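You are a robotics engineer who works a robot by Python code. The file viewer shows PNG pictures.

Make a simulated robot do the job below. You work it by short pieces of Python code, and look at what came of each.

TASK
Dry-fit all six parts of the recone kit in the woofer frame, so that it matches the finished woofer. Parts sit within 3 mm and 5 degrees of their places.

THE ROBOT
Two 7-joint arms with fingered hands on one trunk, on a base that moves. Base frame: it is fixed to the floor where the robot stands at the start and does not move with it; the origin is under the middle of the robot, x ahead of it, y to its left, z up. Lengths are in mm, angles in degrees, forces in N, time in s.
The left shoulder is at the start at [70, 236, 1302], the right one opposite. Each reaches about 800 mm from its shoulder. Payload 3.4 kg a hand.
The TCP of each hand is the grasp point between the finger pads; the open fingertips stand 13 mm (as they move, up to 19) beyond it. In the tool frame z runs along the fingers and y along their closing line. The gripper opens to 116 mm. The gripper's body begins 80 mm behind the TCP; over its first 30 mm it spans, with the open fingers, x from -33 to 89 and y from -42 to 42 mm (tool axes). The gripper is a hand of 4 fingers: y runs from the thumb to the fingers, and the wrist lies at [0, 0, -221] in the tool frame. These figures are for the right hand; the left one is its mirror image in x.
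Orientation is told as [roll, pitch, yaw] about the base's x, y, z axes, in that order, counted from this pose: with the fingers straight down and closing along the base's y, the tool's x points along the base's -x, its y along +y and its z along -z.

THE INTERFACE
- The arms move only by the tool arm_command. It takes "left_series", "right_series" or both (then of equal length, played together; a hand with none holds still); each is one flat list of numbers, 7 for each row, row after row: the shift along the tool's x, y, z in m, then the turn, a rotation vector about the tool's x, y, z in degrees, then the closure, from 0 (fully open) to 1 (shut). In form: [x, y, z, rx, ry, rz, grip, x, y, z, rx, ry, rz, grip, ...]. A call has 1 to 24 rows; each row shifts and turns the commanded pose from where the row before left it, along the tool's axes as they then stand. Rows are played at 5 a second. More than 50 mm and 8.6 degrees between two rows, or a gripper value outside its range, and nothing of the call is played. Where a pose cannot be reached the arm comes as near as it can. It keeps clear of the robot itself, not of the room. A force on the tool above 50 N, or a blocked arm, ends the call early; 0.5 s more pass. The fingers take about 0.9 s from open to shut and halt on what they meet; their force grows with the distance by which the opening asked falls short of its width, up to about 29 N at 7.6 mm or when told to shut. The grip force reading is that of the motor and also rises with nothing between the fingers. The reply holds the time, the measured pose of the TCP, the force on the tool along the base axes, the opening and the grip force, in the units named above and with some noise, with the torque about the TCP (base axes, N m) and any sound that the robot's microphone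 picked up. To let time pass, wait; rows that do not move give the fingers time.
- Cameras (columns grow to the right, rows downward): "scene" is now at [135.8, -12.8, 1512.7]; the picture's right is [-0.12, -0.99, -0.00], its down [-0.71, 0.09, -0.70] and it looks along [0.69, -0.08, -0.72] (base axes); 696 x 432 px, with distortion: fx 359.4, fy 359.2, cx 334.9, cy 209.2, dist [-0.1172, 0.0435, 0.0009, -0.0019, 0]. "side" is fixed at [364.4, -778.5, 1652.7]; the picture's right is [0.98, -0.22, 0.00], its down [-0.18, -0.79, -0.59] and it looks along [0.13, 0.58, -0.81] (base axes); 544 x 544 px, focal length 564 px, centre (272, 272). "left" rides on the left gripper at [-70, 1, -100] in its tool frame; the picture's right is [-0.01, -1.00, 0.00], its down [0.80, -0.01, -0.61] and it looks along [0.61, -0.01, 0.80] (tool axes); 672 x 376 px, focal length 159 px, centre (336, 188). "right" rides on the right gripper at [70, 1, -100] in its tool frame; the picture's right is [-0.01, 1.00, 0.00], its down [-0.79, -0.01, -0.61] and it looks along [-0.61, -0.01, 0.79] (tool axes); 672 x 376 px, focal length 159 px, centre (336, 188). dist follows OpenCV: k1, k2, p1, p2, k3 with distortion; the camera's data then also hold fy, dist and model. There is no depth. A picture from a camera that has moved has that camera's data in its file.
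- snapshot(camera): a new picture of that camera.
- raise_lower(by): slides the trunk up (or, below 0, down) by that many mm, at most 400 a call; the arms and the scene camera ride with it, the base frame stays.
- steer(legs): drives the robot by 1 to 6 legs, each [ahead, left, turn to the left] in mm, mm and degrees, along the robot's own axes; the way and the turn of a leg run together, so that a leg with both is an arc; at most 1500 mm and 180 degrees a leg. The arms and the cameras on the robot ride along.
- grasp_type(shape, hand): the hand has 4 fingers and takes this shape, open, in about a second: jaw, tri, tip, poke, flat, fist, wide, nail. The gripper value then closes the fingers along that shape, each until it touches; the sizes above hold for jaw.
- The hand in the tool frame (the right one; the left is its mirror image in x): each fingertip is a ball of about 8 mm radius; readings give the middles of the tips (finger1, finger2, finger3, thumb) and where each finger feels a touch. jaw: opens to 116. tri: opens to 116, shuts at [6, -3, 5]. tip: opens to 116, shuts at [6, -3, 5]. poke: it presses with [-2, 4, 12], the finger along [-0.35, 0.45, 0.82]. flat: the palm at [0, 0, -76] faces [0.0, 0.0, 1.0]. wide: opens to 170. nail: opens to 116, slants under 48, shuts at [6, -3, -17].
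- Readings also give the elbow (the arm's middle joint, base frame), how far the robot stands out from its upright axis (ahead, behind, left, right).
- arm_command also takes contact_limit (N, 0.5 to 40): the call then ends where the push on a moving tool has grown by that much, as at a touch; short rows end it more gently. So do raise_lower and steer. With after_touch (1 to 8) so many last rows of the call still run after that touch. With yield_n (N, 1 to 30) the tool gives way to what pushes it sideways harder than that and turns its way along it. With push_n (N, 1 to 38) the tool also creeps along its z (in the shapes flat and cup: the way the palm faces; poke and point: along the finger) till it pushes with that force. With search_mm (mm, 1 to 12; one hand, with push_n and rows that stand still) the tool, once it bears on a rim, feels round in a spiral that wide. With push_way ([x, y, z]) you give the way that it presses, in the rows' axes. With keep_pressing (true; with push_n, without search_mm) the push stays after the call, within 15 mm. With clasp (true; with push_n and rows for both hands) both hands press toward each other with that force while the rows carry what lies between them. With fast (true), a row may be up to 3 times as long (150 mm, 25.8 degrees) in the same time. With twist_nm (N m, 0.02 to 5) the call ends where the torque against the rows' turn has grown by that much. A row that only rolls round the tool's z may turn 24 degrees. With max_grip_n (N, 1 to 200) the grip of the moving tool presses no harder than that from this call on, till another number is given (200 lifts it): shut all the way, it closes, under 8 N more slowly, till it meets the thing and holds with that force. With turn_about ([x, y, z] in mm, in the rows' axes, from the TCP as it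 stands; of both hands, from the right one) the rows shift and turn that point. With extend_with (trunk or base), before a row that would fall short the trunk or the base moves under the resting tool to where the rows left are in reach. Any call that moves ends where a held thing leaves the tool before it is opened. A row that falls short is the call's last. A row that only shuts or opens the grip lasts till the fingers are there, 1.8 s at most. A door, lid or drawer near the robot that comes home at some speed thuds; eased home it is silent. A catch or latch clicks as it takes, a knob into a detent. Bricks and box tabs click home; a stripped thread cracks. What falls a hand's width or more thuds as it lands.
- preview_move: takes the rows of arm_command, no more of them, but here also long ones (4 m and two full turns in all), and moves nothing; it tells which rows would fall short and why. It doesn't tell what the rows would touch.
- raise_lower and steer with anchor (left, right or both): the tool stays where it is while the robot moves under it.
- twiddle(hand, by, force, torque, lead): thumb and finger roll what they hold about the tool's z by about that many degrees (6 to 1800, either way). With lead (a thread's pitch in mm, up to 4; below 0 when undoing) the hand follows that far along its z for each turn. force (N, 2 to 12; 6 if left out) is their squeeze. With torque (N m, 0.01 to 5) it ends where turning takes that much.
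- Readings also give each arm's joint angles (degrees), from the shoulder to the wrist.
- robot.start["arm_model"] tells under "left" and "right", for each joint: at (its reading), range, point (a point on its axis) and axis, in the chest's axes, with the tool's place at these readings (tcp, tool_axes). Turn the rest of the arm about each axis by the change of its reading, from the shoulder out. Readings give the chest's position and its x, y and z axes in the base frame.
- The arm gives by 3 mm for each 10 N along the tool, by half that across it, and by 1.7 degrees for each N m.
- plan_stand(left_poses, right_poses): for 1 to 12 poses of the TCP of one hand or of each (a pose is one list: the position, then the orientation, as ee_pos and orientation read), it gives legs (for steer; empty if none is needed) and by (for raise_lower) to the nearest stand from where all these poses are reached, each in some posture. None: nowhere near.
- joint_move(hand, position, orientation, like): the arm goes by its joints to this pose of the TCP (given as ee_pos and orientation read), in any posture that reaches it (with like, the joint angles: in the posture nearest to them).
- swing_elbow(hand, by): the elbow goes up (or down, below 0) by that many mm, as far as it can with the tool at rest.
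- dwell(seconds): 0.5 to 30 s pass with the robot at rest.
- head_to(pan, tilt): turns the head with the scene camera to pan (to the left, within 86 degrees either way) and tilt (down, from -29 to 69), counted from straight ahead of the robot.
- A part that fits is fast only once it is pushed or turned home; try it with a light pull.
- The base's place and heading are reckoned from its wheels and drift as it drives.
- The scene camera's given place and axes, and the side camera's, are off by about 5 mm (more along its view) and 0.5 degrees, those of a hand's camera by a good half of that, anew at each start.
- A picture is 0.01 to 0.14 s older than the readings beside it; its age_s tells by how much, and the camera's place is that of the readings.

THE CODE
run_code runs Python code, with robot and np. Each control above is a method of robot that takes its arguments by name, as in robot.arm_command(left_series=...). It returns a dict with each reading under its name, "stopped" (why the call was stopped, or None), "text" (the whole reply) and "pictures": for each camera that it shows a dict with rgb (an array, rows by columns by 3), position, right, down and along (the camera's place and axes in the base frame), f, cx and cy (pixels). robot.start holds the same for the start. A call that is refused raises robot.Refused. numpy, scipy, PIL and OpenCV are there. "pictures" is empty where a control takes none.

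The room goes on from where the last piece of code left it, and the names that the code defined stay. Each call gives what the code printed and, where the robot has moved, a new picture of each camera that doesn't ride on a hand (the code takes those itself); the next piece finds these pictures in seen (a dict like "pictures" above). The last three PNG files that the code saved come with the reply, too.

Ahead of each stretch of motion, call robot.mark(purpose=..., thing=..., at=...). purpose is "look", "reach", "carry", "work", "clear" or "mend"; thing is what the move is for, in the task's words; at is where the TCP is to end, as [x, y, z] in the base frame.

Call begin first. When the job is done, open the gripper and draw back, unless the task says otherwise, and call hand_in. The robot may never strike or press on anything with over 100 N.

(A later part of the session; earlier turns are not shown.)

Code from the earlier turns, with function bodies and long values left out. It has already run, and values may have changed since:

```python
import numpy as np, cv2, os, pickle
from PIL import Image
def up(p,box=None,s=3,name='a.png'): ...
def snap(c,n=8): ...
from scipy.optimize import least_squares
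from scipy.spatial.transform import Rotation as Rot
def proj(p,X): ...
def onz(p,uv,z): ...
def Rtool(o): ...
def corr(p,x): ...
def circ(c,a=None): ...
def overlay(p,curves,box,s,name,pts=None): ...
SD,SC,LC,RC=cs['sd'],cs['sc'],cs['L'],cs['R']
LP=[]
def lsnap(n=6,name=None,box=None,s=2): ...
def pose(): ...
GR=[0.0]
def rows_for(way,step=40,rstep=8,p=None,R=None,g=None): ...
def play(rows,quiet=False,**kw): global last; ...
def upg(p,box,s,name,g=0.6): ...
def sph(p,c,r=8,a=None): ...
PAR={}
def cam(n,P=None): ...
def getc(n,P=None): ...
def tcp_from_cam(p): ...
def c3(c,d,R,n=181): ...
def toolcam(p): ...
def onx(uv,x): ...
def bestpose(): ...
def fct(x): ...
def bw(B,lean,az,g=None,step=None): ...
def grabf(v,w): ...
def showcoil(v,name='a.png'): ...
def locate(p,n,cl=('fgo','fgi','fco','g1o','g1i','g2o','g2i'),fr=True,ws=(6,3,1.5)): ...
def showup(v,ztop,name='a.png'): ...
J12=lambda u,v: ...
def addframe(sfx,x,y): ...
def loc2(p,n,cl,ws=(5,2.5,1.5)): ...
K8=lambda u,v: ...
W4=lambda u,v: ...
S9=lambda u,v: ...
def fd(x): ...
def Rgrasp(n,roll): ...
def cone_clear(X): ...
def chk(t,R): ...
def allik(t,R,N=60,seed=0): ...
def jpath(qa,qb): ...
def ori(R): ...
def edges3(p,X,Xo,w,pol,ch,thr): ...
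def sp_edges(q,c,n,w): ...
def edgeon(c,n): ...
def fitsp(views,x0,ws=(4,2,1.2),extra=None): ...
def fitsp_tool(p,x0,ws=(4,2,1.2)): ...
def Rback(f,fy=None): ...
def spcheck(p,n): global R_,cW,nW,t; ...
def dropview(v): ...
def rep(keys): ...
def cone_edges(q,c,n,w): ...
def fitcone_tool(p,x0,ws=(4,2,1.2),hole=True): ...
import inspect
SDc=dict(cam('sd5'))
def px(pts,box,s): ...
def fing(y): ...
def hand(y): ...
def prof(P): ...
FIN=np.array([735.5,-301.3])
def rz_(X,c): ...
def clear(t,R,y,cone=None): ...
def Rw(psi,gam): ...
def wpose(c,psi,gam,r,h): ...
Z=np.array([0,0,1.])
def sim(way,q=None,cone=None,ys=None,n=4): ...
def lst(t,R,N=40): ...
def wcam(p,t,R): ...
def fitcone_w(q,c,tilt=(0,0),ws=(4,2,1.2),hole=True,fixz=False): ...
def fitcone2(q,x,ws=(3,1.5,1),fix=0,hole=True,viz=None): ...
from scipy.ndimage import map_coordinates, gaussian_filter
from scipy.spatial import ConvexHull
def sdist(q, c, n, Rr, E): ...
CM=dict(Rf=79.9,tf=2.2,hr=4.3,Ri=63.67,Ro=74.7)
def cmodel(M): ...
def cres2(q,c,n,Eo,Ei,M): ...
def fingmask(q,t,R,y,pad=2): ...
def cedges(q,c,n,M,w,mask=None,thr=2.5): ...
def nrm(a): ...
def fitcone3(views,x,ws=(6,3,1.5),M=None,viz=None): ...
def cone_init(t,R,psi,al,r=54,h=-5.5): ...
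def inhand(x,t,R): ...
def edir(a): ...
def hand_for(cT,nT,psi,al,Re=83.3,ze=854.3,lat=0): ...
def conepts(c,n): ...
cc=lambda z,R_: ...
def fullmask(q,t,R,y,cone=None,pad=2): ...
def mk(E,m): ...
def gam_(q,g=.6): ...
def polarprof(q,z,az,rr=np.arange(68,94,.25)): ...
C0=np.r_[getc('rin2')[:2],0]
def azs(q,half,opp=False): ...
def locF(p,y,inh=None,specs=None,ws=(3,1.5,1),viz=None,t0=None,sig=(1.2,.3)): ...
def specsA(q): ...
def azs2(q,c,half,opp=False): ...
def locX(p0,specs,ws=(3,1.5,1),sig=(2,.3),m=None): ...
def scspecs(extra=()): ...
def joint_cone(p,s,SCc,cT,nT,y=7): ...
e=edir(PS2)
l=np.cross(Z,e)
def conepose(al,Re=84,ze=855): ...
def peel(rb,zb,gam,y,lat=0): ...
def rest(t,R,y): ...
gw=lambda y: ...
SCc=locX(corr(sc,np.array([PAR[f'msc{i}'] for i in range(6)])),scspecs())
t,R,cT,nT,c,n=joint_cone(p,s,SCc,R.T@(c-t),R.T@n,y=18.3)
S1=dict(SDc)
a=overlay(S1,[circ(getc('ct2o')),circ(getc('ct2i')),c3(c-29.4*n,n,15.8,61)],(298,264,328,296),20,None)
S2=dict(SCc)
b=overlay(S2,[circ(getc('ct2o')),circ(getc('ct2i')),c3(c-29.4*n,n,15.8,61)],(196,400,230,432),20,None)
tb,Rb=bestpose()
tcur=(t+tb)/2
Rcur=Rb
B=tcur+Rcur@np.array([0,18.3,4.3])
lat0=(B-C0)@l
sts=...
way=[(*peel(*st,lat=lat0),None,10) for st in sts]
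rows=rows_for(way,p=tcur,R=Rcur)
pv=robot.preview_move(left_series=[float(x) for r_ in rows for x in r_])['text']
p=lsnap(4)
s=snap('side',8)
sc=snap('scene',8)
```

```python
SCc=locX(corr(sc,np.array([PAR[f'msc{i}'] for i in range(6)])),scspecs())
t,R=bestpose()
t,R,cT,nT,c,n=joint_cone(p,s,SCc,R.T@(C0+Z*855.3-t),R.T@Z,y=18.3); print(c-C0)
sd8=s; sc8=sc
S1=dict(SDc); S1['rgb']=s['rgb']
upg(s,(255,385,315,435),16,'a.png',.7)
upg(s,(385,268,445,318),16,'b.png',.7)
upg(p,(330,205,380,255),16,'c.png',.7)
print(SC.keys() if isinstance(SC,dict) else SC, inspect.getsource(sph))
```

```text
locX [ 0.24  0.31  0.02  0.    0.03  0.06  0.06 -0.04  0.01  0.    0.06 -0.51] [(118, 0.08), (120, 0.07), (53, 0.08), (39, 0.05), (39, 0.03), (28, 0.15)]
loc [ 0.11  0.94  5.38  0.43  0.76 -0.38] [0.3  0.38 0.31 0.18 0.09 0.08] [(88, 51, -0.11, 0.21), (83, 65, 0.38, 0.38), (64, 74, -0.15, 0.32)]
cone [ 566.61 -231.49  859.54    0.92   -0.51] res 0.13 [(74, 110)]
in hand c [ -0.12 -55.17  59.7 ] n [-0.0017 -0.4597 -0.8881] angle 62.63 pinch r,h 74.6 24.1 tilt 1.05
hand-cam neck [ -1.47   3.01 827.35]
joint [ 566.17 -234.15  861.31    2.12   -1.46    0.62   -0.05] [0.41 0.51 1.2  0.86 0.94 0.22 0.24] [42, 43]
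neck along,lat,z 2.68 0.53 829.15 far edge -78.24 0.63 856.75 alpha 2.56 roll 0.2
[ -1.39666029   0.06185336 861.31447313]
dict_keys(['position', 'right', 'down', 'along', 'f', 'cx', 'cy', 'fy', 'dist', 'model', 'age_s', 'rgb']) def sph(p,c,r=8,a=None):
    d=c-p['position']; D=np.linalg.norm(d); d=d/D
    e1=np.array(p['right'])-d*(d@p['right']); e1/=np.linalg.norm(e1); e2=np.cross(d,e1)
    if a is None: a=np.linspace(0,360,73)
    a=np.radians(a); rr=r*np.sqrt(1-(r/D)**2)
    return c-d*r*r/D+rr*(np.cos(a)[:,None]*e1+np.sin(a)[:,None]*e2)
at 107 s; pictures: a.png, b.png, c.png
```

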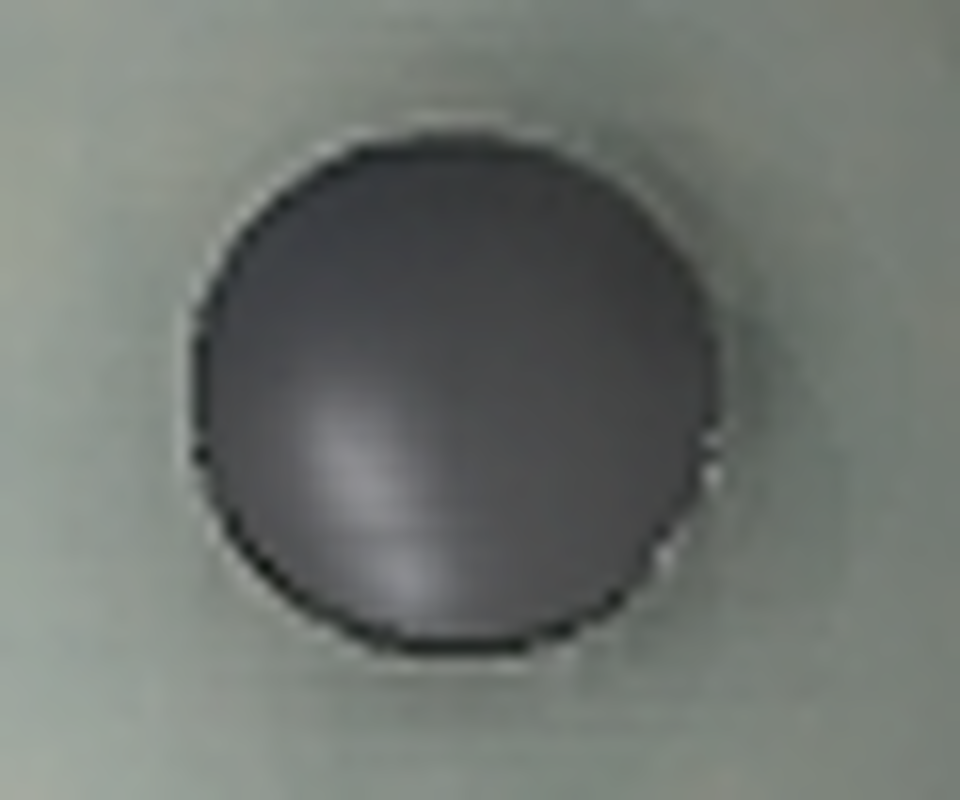

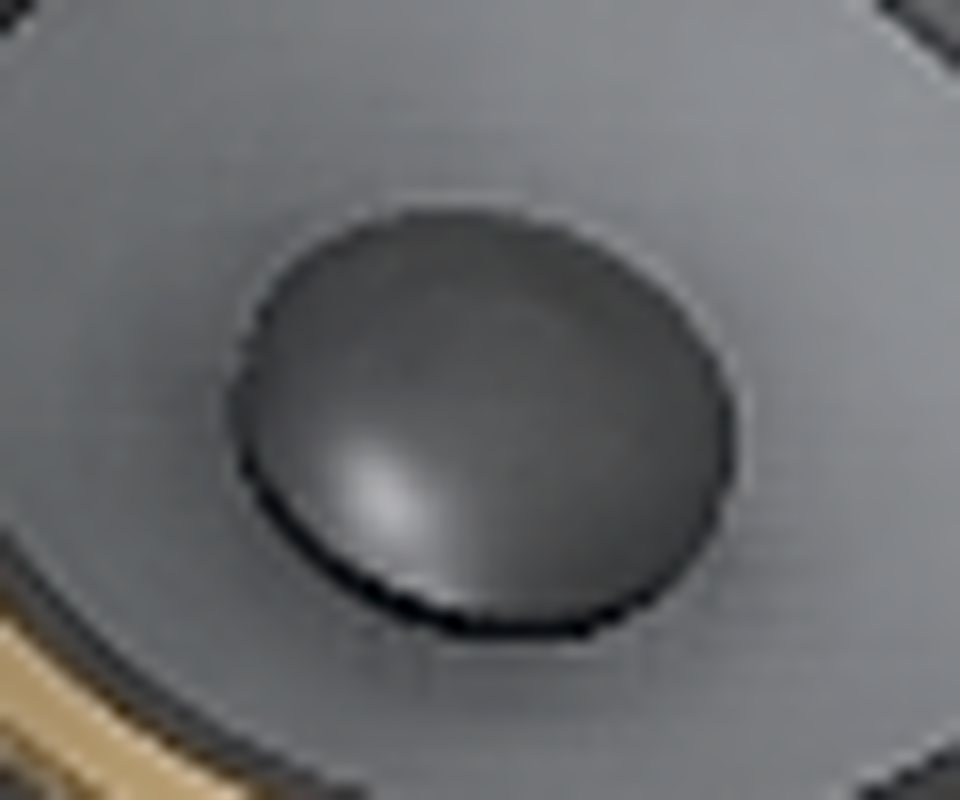

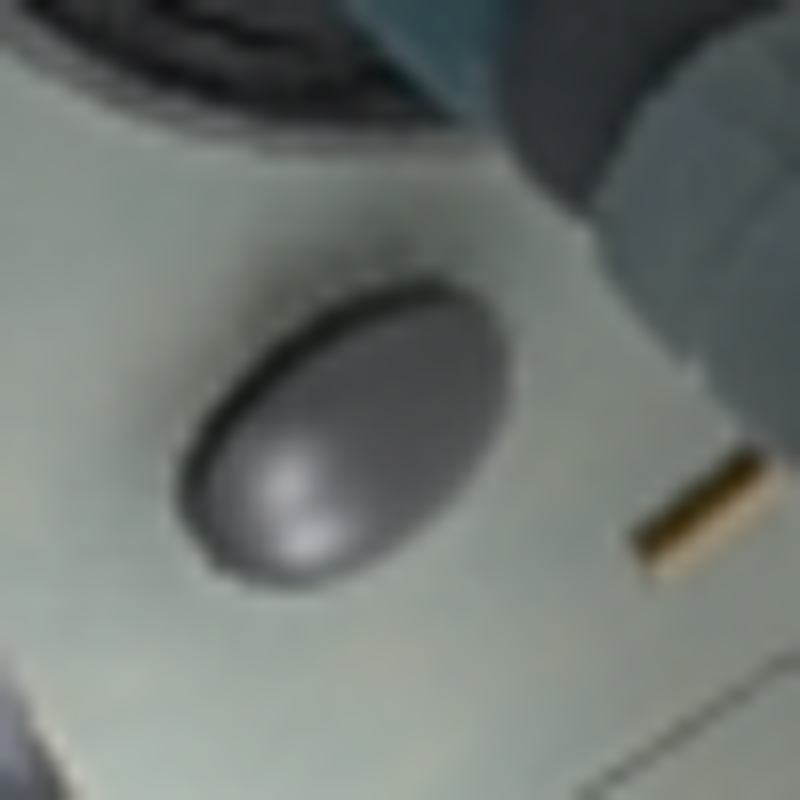

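```python
def outer_cone(s,SCc,x,t,R,y):
    S1=dict(SDc); S1['rgb']=s['rgb']; x=np.array(x,float)
    for w in(2,1.2):
        obs_=[]
        for qq in(S1,SCc):
            m=fullmask(qq,t,R,y); m[270:,120:550]=False; obs_.append((qq,cedges(qq,x[:3],nrm(x[3:]),CM,w,m)[1]))
        f=lambda v: np.concatenate([(cres2(qq,v[:3],nrm(v[3:5]),[],E,CM)-v[5+j])/(.2*np.sqrt(len(E)/6)) for j,(qq,E) in enumerate(obs_)]+[v[5:]/.2])
        so=least_squares(f,np.r_[x,0,0],loss='soft_l1'); x=so.x[:5]
    print('outer',so.x.round(2),np.sqrt(np.diag(np.linalg.inv(so.jac.T@so.jac))).round(2),[len(o[1]) for o in obs_]); return x
t,R=bestpose()
x=outer_cone(s,SCc,np.r_[C0+Z*855.3,0,0],t,R,18.3); print(x[:3]-C0)
x=outer_cone(s,SCc,np.r_[FIN,855.3,0,0],t,R,18.3); print('finished',x[:2]-FIN)
q=wcam(p,t,R); x,_=fitcone3([(q,fingmask(q,t,R,18.3),1)],np.r_[C0+Z*855.3,0,0],ws=(3,1.5)); print(x[:3]-C0)
```

```text
outer [ 567.85 -234.4   854.35   -0.22    0.07    0.05    0.01] [0.26 0.35 0.67 0.51 0.47 0.13 0.13] [76, 44]
[  0.28845951  -0.18037228 854.35194307]
outer [ 735.82 -301.17  854.34   -0.04    0.16    0.11    0.04] [0.37 0.31 0.67 0.43 0.44 0.12 0.1 ] [86, 75]
finished [0.31698541 0.13491255]
cone [ 567.19 -232.24  855.25    0.13   -0.07] res 0.14 [(75, 110)]
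[ -0.3759133    1.97216191 855.2489232 ]
at 107 s; pictures: none, as the robot has not moved
```

```python
def capcirc(R_,hs,hd):
    Rs=(R_**2+hd**2)/(2*hd); rr=R_*np.array([1,.95,.9,.83,.75,.65,.55,.4,.25]); return [(R_,0)]+[(r_,hs+hd-Rs+np.sqrt(Rs**2-r_**2)) for r_ in rr]
def capres(q,c,n,G,E): return np.min([sdist(q,c+n*h,n,r_,E) for r_,h in capcirc(*G)],0)
def hull_edges(q,P,w,mask=None,thr=3,pol=1,step=1.5,chn=None):
    im=255*(q['rgb']/255.)**.7; g=im.mean(2) if chn is None else im@np.array(chn,float)
    P=P[ConvexHull(P).vertices]; P=np.r_[P,P[:1]]; s_=np.r_[0,np.cumsum(np.linalg.norm(np.diff(P,axis=0),axis=1))]; ss=np.arange(0,s_[-1],max(step,s_[-1]/100))
    at=lambda u: np.c_[np.interp(u%s_[-1],s_,P[:,0]),np.interp(u%s_[-1],s_,P[:,1])]
    Q=at(ss); T_=at(ss+1)-at(ss-1); T_/=np.linalg.norm(T_,axis=1)[:,None]; N=np.c_[T_[:,1],-T_[:,0]]; N*=np.sign(np.sum(N*(Q-P.mean(0)),1))[:,None]
    u=np.arange(-w-.5,w+.51,.1); E=[]
    for qi,ni,ti in zip(Q,N,T_):
        if not(3<qi[0]<g.shape[1]-4 and 3<qi[1]<g.shape[0]-4) or (mask is not None and mask[int(qi[1]),int(qi[0])]): continue
        v=np.mean([map_coordinates(g,[qi[1]+u*ni[1]+k*ti[1],qi[0]+u*ni[0]+k*ti[0]],order=1) for k in(-.6,0,.6)],0)
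        d=(gaussian_filter(v,5,order=1)*10*pol)[5:-5]; j=d.argmax()
        if 0<j<len(d)-1 and d[j]>thr: E.append(qi+u[5+j]*ni)
    return np.array(E).reshape(-1,2)
def capE(q,c,n,G,w,mask=None,thr=3): return hull_edges(q,np.concatenate([proj(q,c3(c+n*h,n,r_,73)) for r_,h in capcirc(*G)]),w,mask,thr)
S1=dict(SDc); S1['rgb']=sd8['rgb']
vs=[S1]+[wcam(LP[i],*tcp_from_cam(LP[i])) for i in(59,58,55,30)]+[cam('p0'),cam('p1'),cam('p25'),cam('sc2')]
X0=onz(S1,np.array([[283.2,409.3]]),783)[0]; print(X0)
v=np.r_[X0[:2],27.7,4,9,np.zeros(2*len(vs))]
sh=lambda v,j,E:E+v[5+2*j:7+2*j]
for w in(3,2,1.2):
    Es=[]
    for j,q in enumerate(vs):
        q2=dict(q); q2['cx']=q['cx']-v[5+2*j]; q2['cy']=q['cy']-v[6+2*j]
        c=np.r_[v[:2],779.3]; Es.append(capE(q2,c,Z,v[2:5],w) if (c-q['position'])@q['along']>30 else np.zeros((0,2)))
    f=lambda v: np.concatenate([capres(q,np.r_[v[:2],779.3],Z,v[2:5],sh(v,j,E))/.3 for j,(q,E) in enumerate(zip(vs,Es)) if len(E)>8]+[v[5:7]/.02,v[7:]/.3])
    so=least_squares(f,v,loss='cauchy'); v=so.x
print(v.round(2),[len(E) for E in Es]); CAP=np.r_[v[:2],779.3]; GC=v[2:5].copy()
ims=[]
for j,(q,E) in enumerate(zip(vs,Es)):
    if len(E)>8:
        u=E.mean(0).astype(int); b=(u[0]-25,u[1]-25,u[0]+25,u[1]+25)
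        if min(b)>=0 and b[3]<q['rgb'].shape[0]:
            q2=dict(q); q2['rgb']=gam_(q,.6)['rgb'].astype(np.uint8); q2['cx']=q['cx']-v[5+2*j]; q2['cy']=q['cy']-v[6+2*j]
            ims.append(overlay(q2,[c3(CAP,Z,GC[0],61),c3(CAP+Z*GC[1],Z,GC[0],61)],b,7,None,pts=None))
while len(ims)%4: ims.append(ims[0]*0)
Image.fromarray(np.vstack([np.hstack(ims[i:i+4]) for i in range(0,len(ims),4)])).save('a.png')
```

```text
[ 468.87769703 -436.58603654  783.        ]
[ 468.83 -435.15   27.29    3.09   12.15    0.      0.     -1.44   -3.7    -3.75   -0.21   -2.98   -2.34    1.67    0.06   -0.9    -1.52    0.69    1.34    0.01    1.78   -1.92    1.16] [70, 42, 35, 44, 30, 38, 70, 9, 19]
at 107 s; pictures: a.png
```

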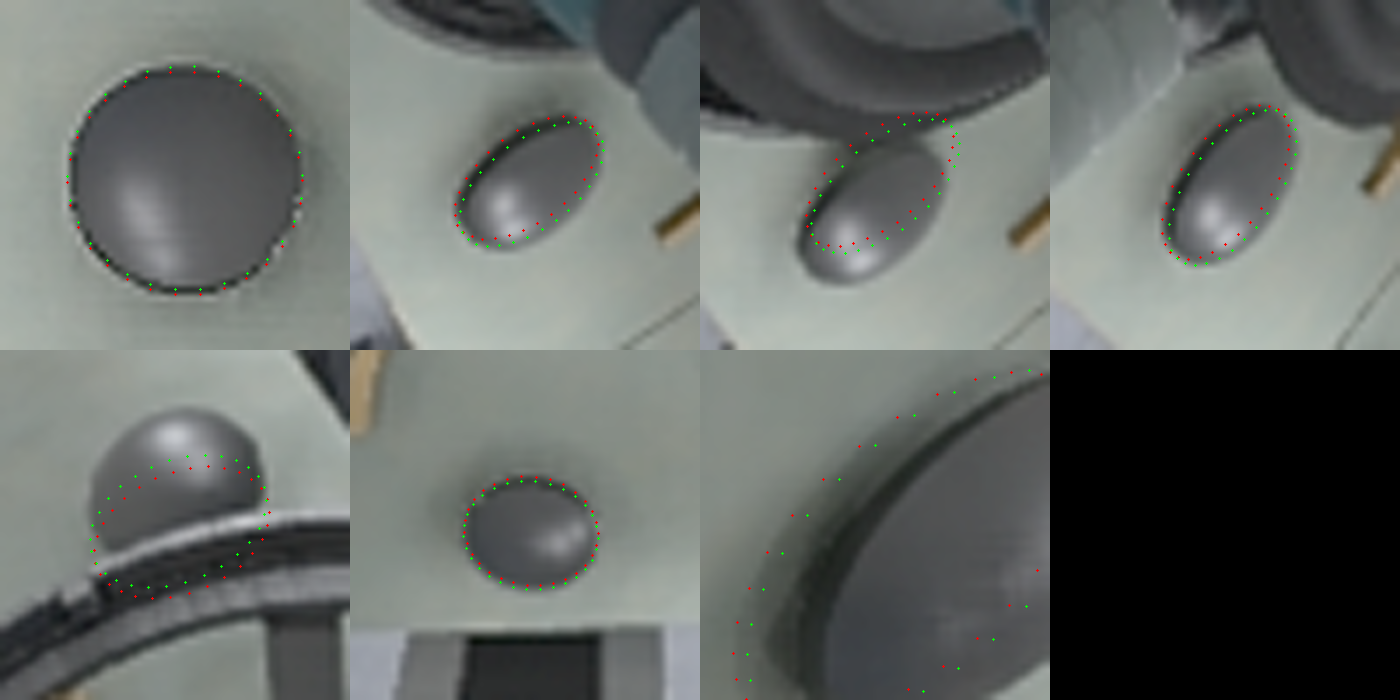

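```python
q=cam('p1'); u=proj(q,CAP[None])[0]; print(u,q['position'])
upg(LP[1],(560,40,672,200),7,'a.png',.7)
upg(LP[21],(220,130,450,230),6,'b.png',.6)
im=[]
for i,b in((37,(160,145,215,185)),(37,(455,145,510,185)),(49,(275,135,330,175)),(49,(345,135,400,175))):
    im.append(cv2.resize(np.ascontiguousarray(gam_(LP[i],.6)['rgb'].astype(np.uint8)[b[1]:b[3],b[0]:b[2]]),None,fx=12,fy=12,interpolation=cv2.INTER_CUBIC))
Image.fromarray(np.vstack([np.hstack(im[:2]),np.hstack(im[2:])])).save('c.png')
```

```text
[535.22368849  71.0806627 ] [ 683.06552979 -269.55350241 1046.04046145]
at 107 s; pictures: a.png, b.png, c.png
```

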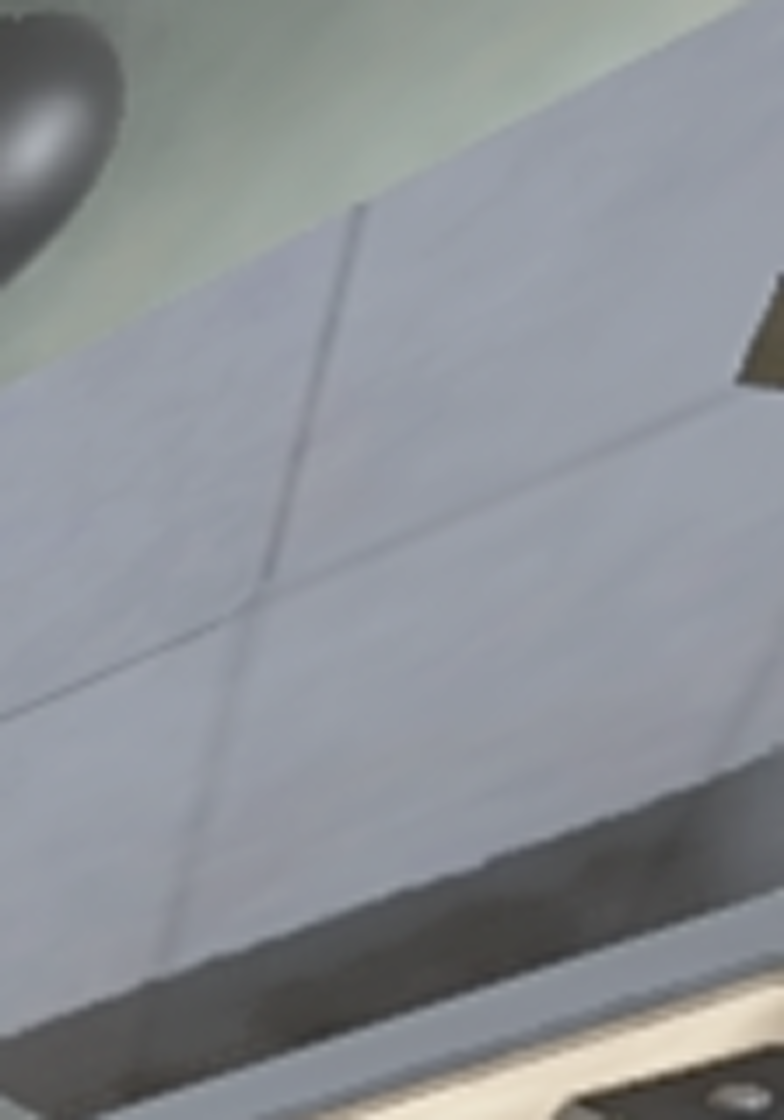

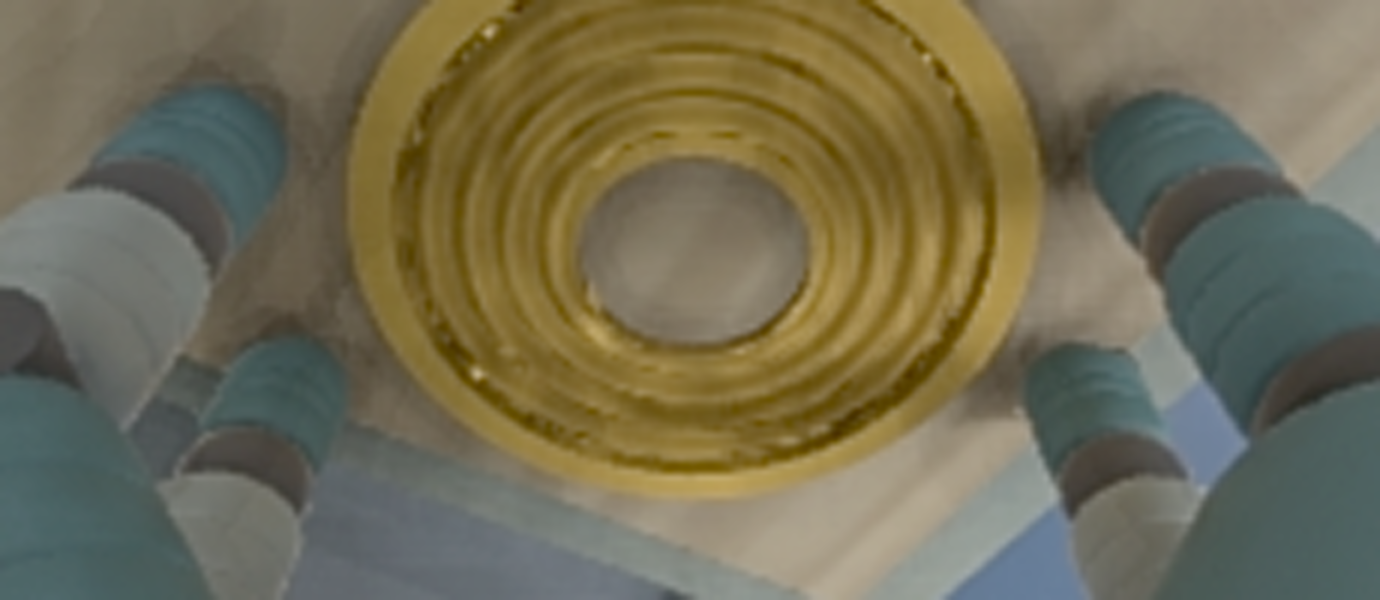

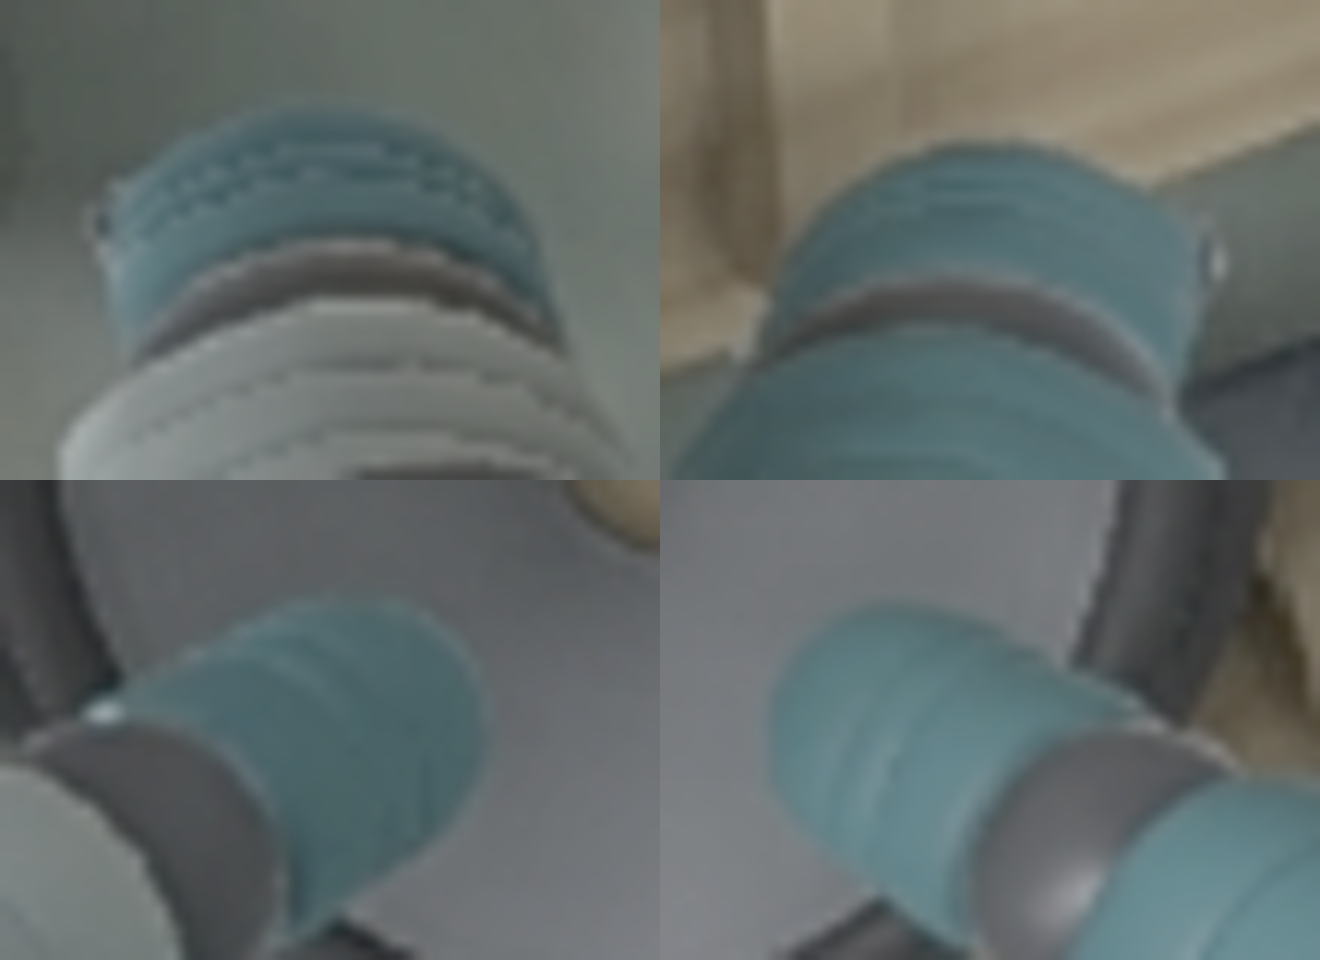

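```python
t,R=pose()
way=[(np.array([492,-240,905.]),Rtool([-15,0,64]),0.3,45),(np.array([478,-345,885.]),Rtool([0,0,71]),0.58,45),(CAP+[0,12,45],73,0.58,40),(CAP+[0,0,18],73,0.58,20)]
sim(way)
rows=rows_for(way,g=0); pv=robot.preview_move(left_series=[float(x) for r_ in rows for x in r_])['text']; print(len(rows),pv)
pk,Rk=t,R
for w in way:
    Rw_=Rtool([0,0,w[1]]) if np.isscalar(w[1]) else w[1]; rv=Rot.from_matrix(Rk.T@Rw_).as_rotvec()
    for f in np.linspace(0,1,4):
        pp_=pk+(w[0]-pk)*f; print(pp_.round(),clear(pp_,Rk@Rot.from_rotvec(rv*f).as_matrix(),66)['frame'],end=' ')
    print(); pk,Rk=w[0],Rw_
if pv.startswith('every row'):
    robot.mark(purpose='reach',thing='dust cap',at=[float(x) for x in CAP])
    last=robot.grasp_type(shape='nail',hand='left'); GR[0]=0
    play(rows_for(way))
    p=lsnap(4,'a.png',None,2); s=snap('side',8); upg(s,(235,350,335,445),10,'b.png',.7)
```

```text
0 [ 492. -240.  905.] q [ 32.  61. -96. 137.  12. -73. -98.] err 0.0 elbow uv [ 464.  192. 1217.] wr [ 441. -215. 1119.]
1 [ 478. -345.  885.] q [ 35.  33. -88. 116.  36. -86. -97.] err 0.0 elbow uv [ 520.   88. 1152.] wr [ 478. -345. 1106.]
2 [ 469. -423.  824.] q [ 33.  14. -89.  91.  33. -80. -97.] err 0.0 elbow uv [ 521.    2. 1124.] wr [ 469. -423. 1046.]
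3 [ 469. -435.  797.] q [ 32.  10. -90.  82.  33. -75. -99.] err 0.0 elbow uv [ 517.  -18. 1119.] wr [ 469. -435. 1019.]
10 every row is in reach
left fingertips at the last pose, as now bent (base frame): [[456.0, -412.0, 791.0], [444.0, -448.0, 792.0], [480.0, -459.0, 792.0], [492.0, -422.0, 791.0]]
[ 501. -194.  884.] (39.3, 'lo') [ 498. -209.  891.] (36.0, 'lo') [ 495. -225.  898.] (35.5, 'lo') [ 492. -240.  905.] (39.7, 'lo') 
[ 492. -240.  905.] (39.7, 'lo') [ 487. -275.  898.] (37.5, 'up') [ 483. -310.  892.] (25.0, 'up') [ 478. -345.  885.] (26.9, 'up') 
[ 478. -345.  885.] (26.9, 'up') [ 475. -371.  865.] (45.6, 'up') [ 472. -397.  845.] (69.6, 'up') [ 469. -423.  824.] (65.6, 'cam') 
[ 469. -423.  824.] (65.6, 'cam') [ 469. -427.  815.] (61.1, 'cam') [ 469. -431.  806.] (57.6, 'cam') [ 469. -435.  797.] (55.2, 'cam') 
stopped None
time 110.1
left_ee_pos [468.1, -436.0, 795.7]
left_orientation [0.2, -0.1, 72.9]
left_wrist_force [-0.1, -0.2, -0.2]
left_wrist_torque [0.01, -0.01, 0.02]
left_width 48.6
left_grasp_force 0.0
left_fingertips [[-18.7, 28.6, -12.9], [18.8, 29.6, -13.3], [19.3, -28.7, -13.1], [-19.1, -29.2, -12.6]]
left_joint angles [32.0, 9.8, -91.1, 81.7, 33.4, -74.1, -98.2]
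elbow uv [ 520.  -17. 1125.] chest [215.2, -329.2, 1356.3]
>> left joints allow a turn about the tool's z of: [100.0, -200.0]
LP 60 [ 487.3 -370.   895.4] [0. 0. 0.]
at 110 s; pictures: scene, side, a.png, b.png
```

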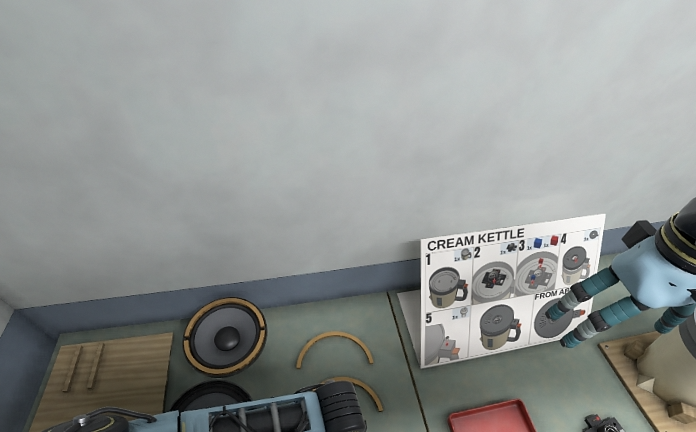

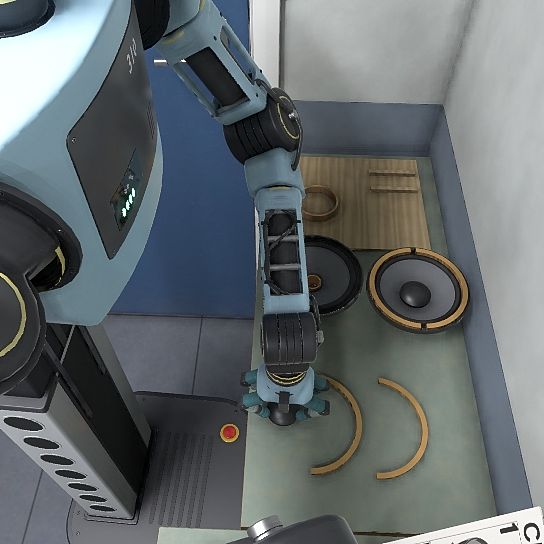

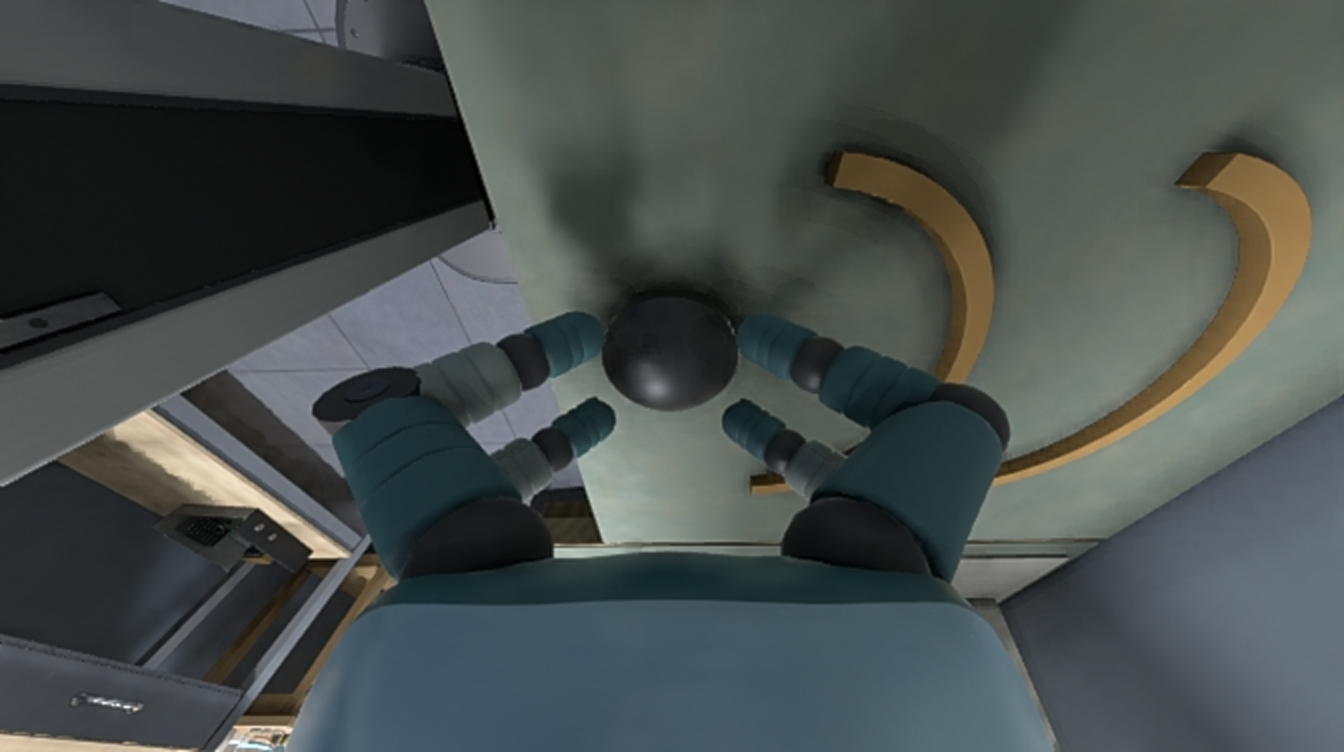

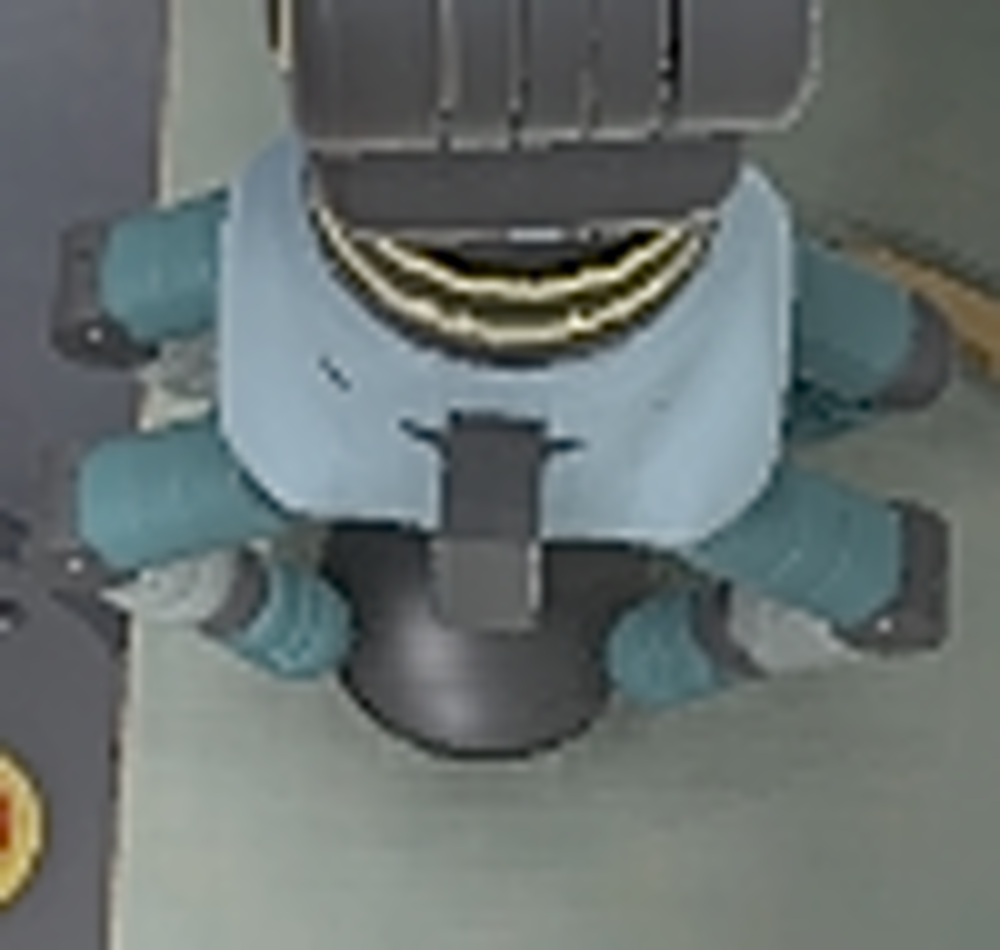

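```python
t,R=bestpose(); q=wcam(p,t,R)
def tealmask(q,k=5):
    im=q['rgb'].astype(float); m=(im[...,1]-im[...,0]>.22*im[...,1])&(im[...,2]-im[...,0]>.22*im[...,2])&(im[...,1]>22)
    return cv2.dilate(cv2.morphologyEx(m.astype(np.uint8),cv2.MORPH_OPEN,np.ones((2,2),np.uint8)),np.ones((k,k),np.uint8))>0
m=tealmask(q); v=np.r_[CAP,GC]
for w in(3,2,1.2):
    E=capE(q,v[:3],Z,v[3:],w,m,2)
    so=least_squares(lambda v: np.r_[capres(q,v[:3],Z,v[3:],E)/.3,(v[2]-779.3)/.5,(v[3:]-GC)/[.3,1,2]],v,loss='cauchy'); v=so.x
print(v.round(2),np.median(np.abs(so.fun))*.3,'in tool',(R.T@(v[:3]-t)).round(2))
q2=dict(q); q2['rgb']=gam_(q,.5)['rgb'].astype(np.uint8)
overlay(q2,[c3(v[:3],Z,v[3],91),c3(v[:3]+Z*v[4],Z,v[3],91)],(255,130,420,240),8,'a.png',pts=E)
up(q2,(255,130,420,240),8,'b.png')
print('dip',onx(px([(522,360),(817,362)],(0,0),2),-19).round(1),'far dip',onx(px([(552,447),(787,450)],(0,0),2),19).round(1),'knuckle',onx(px([(367,388)],(0,0),2),-28.5).round(1))
```

```text
[ 467.65 -437.89  779.33   28.96   67.15   10.94] 0.47032371129396633 in tool [ 1.38 -0.47 16.18]
dip [[-19.   40.6 -27.3]
 [-19.  -42.  -27.1]] far dip [[ 19.   40.9 -26.3]
 [ 19.  -42.3 -27. ]] knuckle [[-28.5  60.1 -51.2]]
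at 110 s; pictures: a.png, b.png
```

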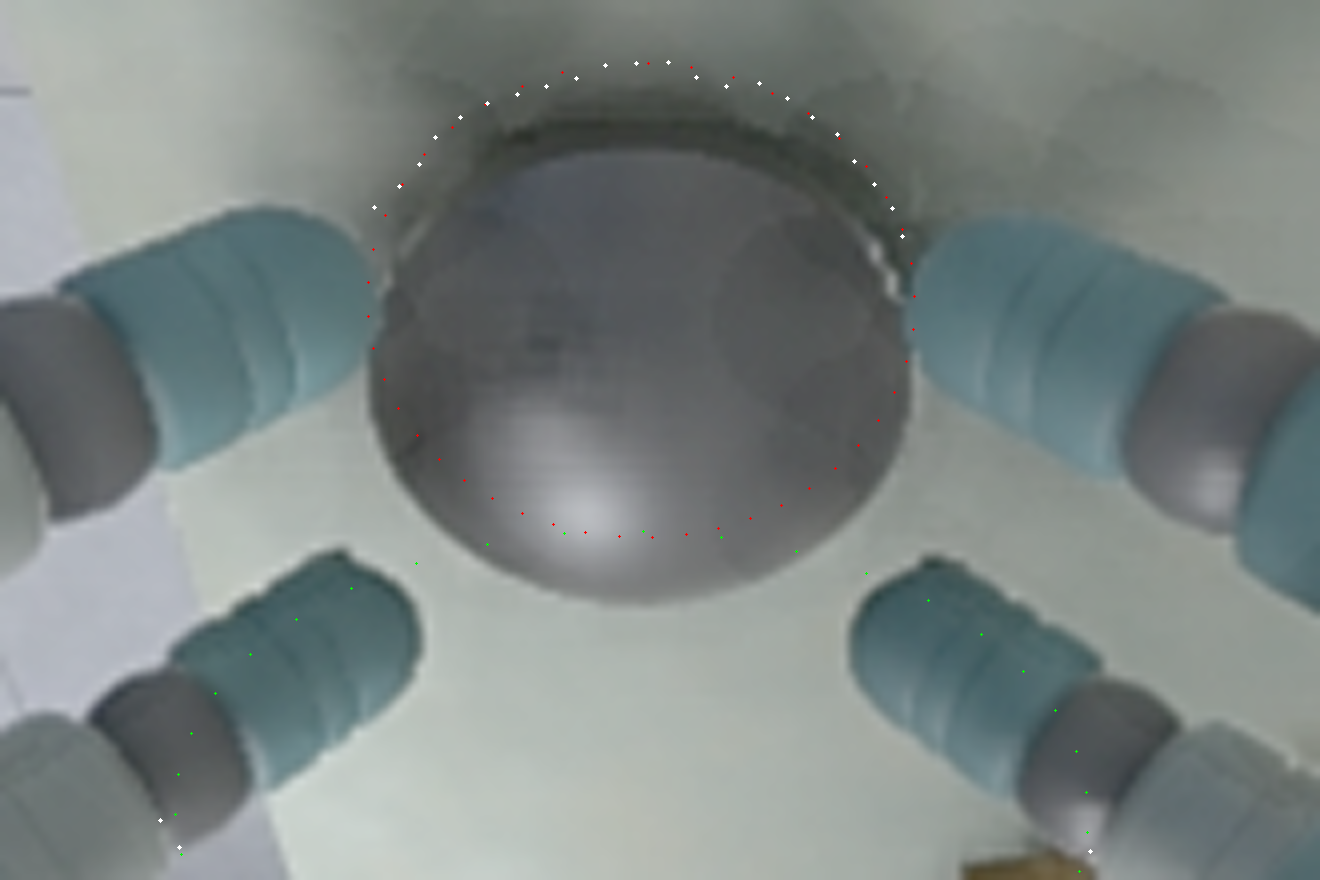

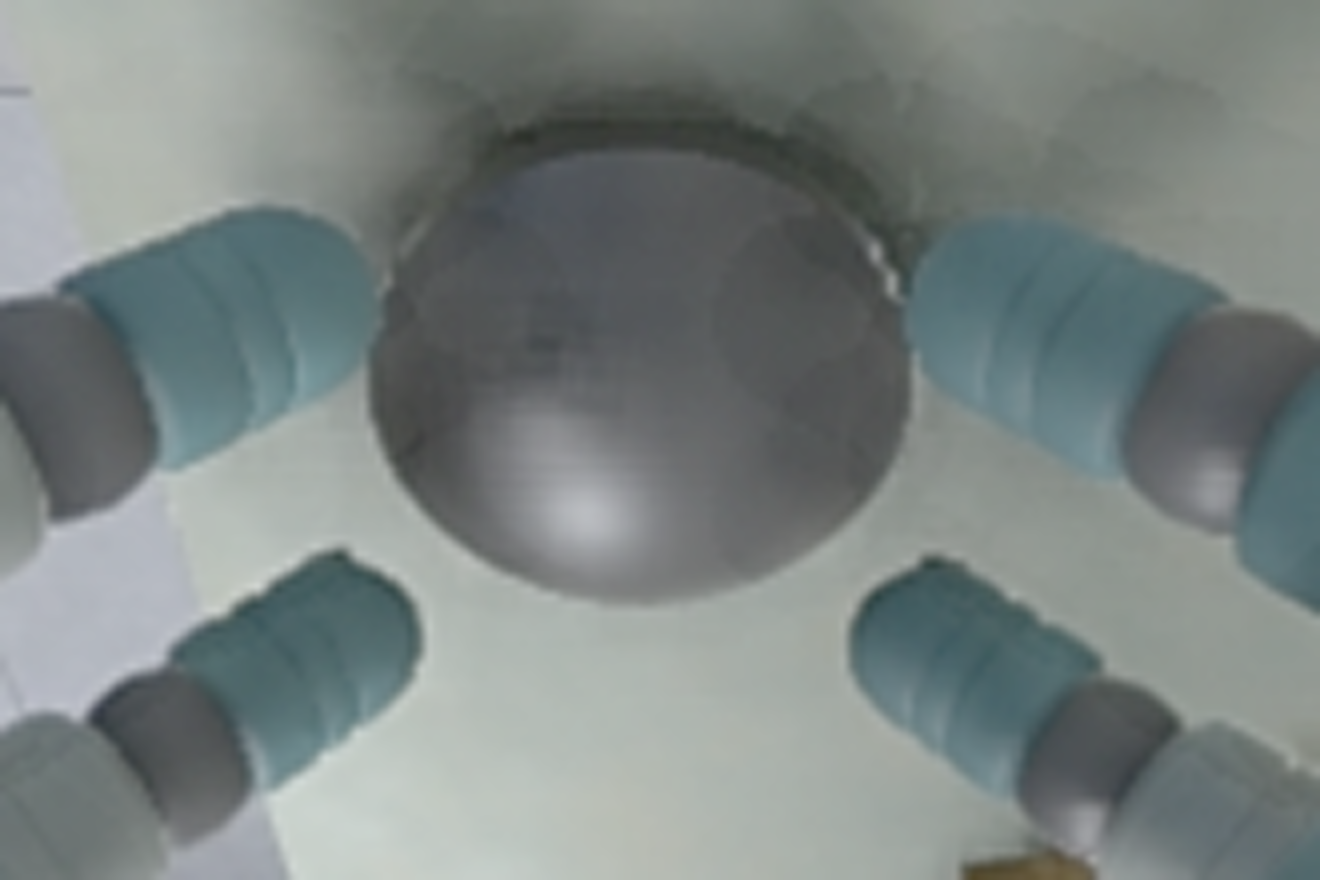

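```python
b=(255,130)
Eb=px([(520,128),(580,117),(640,115),(720,123),(800,160),(860,215)],b,8); Et=px([(500,177),(560,153),(640,146),(720,155),(800,190),(850,228)],b,8)
Es_=px([(372,340),(372,400),(400,480),(460,548),(540,590),(640,605),(740,588),(820,545),(885,470),(912,380),(908,330)],b,8)
for zp in(779.3,None):
    so=least_squares(lambda v: np.r_[sdist(q,v[:3],Z,v[3],Eb)/.4,sdist(q,v[:3]+Z*v[4],Z,v[3],Et)/.3,capres(q,v[:3],Z,v[3:],Es_)/.3,(v[2]-779.3)/(.3 if zp else 5),(v[3]-27.3)/(3 if zp else .1)],np.r_[CAP,GC])
    v=so.x; print(v.round(2),np.abs(so.fun).mean().round(2),'in tool',(R.T@(v[:3]-t)).round(2))
for xx in(19,16): print('nail',xx,onx(px([(340,550),(932,558)],b,8),xx).round(1))
qt=toolcam(p); q2=dict(qt); q2['rgb']=gam_(q,.5)['rgb'].astype(np.uint8)
overlay(q2,[sph(qt,np.array(c_),8) for c_ in last['left_fingertips']],(255,130,420,240),8,'a.png');
tl,Rl=loc2(p,'p60',['g1o','g1i','g2o','g2i']); print(tl-t,np.degrees(Rot.from_matrix(Rl@R.T).as_rotvec()).round(2))
```

```text
[ 466.55 -441.38  779.3    27.96    7.96   16.31] 0.52 in tool [ 5.05 -0.44 16.21]
[ 467.15 -439.52  782.56   27.31    7.98   12.15] 0.74 in tool [ 3.09 -0.46 12.95]
nail 19 [[ 19.   31.    0.5]
 [ 19.  -31.3  -0.1]]
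nail 16 [[ 16.   29.9  -2.9]
 [ 16.  -30.3  -3.5]]
p60 [0.63, -0.1, -0.77, -0.07, 0.18, 0.05] {'g1o': (15, 0.09), 'g1i': (11, 0.11), 'g2o': (24, 0.1), 'g2i': (24, 0.15)}
[-0.00868198  0.11145354  0.28166278] [ 0.12  0.15 -0.02]
at 110 s; pictures: a.png
```

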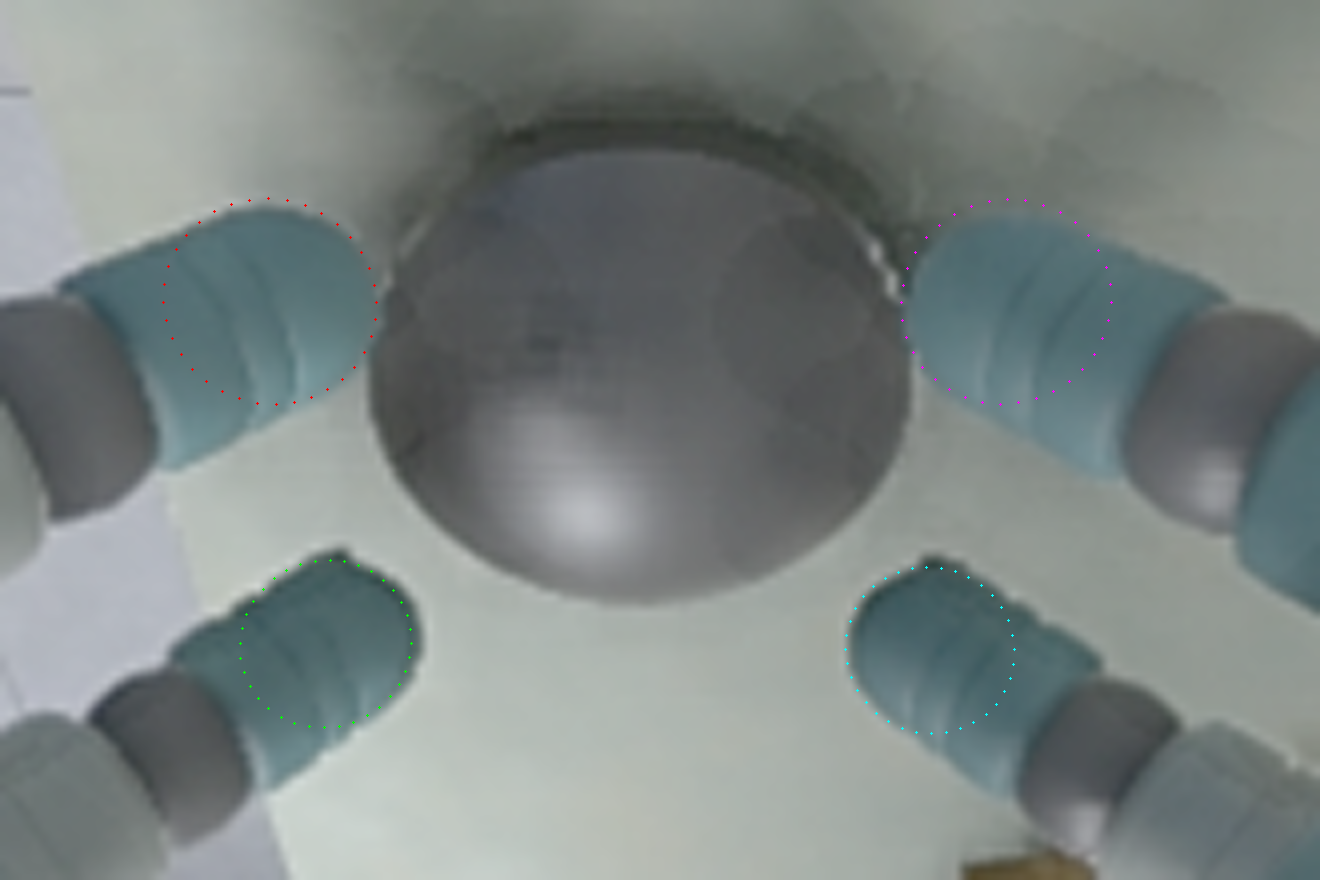

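```python
S1=dict(SDc); S1['rgb']=sd8['rgb']
vs=[S1]+[wcam(LP[i],*tcp_from_cam(LP[i])) for i in(59,55)]+[cam('p0'),cam('p1')]
v=np.r_[467.5,-438.5,780,27.5,7,12,np.zeros(2*len(vs))]
for w in(3.5,2,1.2):
    Es=[]
    for j,qq in enumerate(vs):
        q2=dict(qq); q2['cx']=qq['cx']-v[6+2*j]; q2['cy']=qq['cy']-v[7+2*j]; Es.append(capE(q2,v[:3],Z,v[3:6],w,None,4))
    def f(v): return np.concatenate([capres(qq,v[:3],Z,v[3:6],E+v[6+2*j:8+2*j])/(.2*np.sqrt(len(E)/10)) for j,(qq,E) in enumerate(zip(vs,Es))]+[v[6:8]/.2,v[8:]/.7,sdist(q,v[:3],Z,v[3],Eb)/.6,sdist(q,v[:3]+Z*v[4],Z,v[3],Et)/.5,capres(q,v[:3],Z,v[3:6],Es_)/.5])
    so=least_squares(f,v,loss='soft_l1'); v=so.x
print(v.round(2),np.sqrt(np.diag(np.linalg.inv(so.jac.T@so.jac)))[:6].round(2),'tool',(R.T@(v[:3]-t)).round(2))
ims=[]
for j,(qq,E) in enumerate(zip(vs+[q],Es+[Es_])):
    u=proj(qq,v[None,:3]+Z*6)[0].astype(int); h_=25 if j<4 else 50; b=(u[0]-h_,u[1]-h_,u[0]+h_,u[1]+h_)
    q2=dict(qq); q2['rgb']=gam_(qq,.55)['rgb'].astype(np.uint8)
    if j<5: q2['cx']=qq['cx']-v[6+2*j]; q2['cy']=qq['cy']-v[7+2*j]
    ims.append(overlay(q2,[c3(v[:3],Z,v[3],61),c3(v[:3]+Z*v[4],Z,v[3],61)],b,250/h_,None))
Image.fromarray(np.vstack([np.hstack(ims[:3]),np.hstack(ims[3:])])).save('a.png')
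```

```text
[ 467.75 -437.95  786.09   26.59    6.7     8.54   -0.04   -0.34    0.49   -0.45   -0.2     0.23   -0.05    0.34   -0.43    0.45] [0.15 0.3  0.55 0.09 0.31 0.94] tool [ 1.4  -0.56  9.42]
at 110 s; pictures: a.png
```

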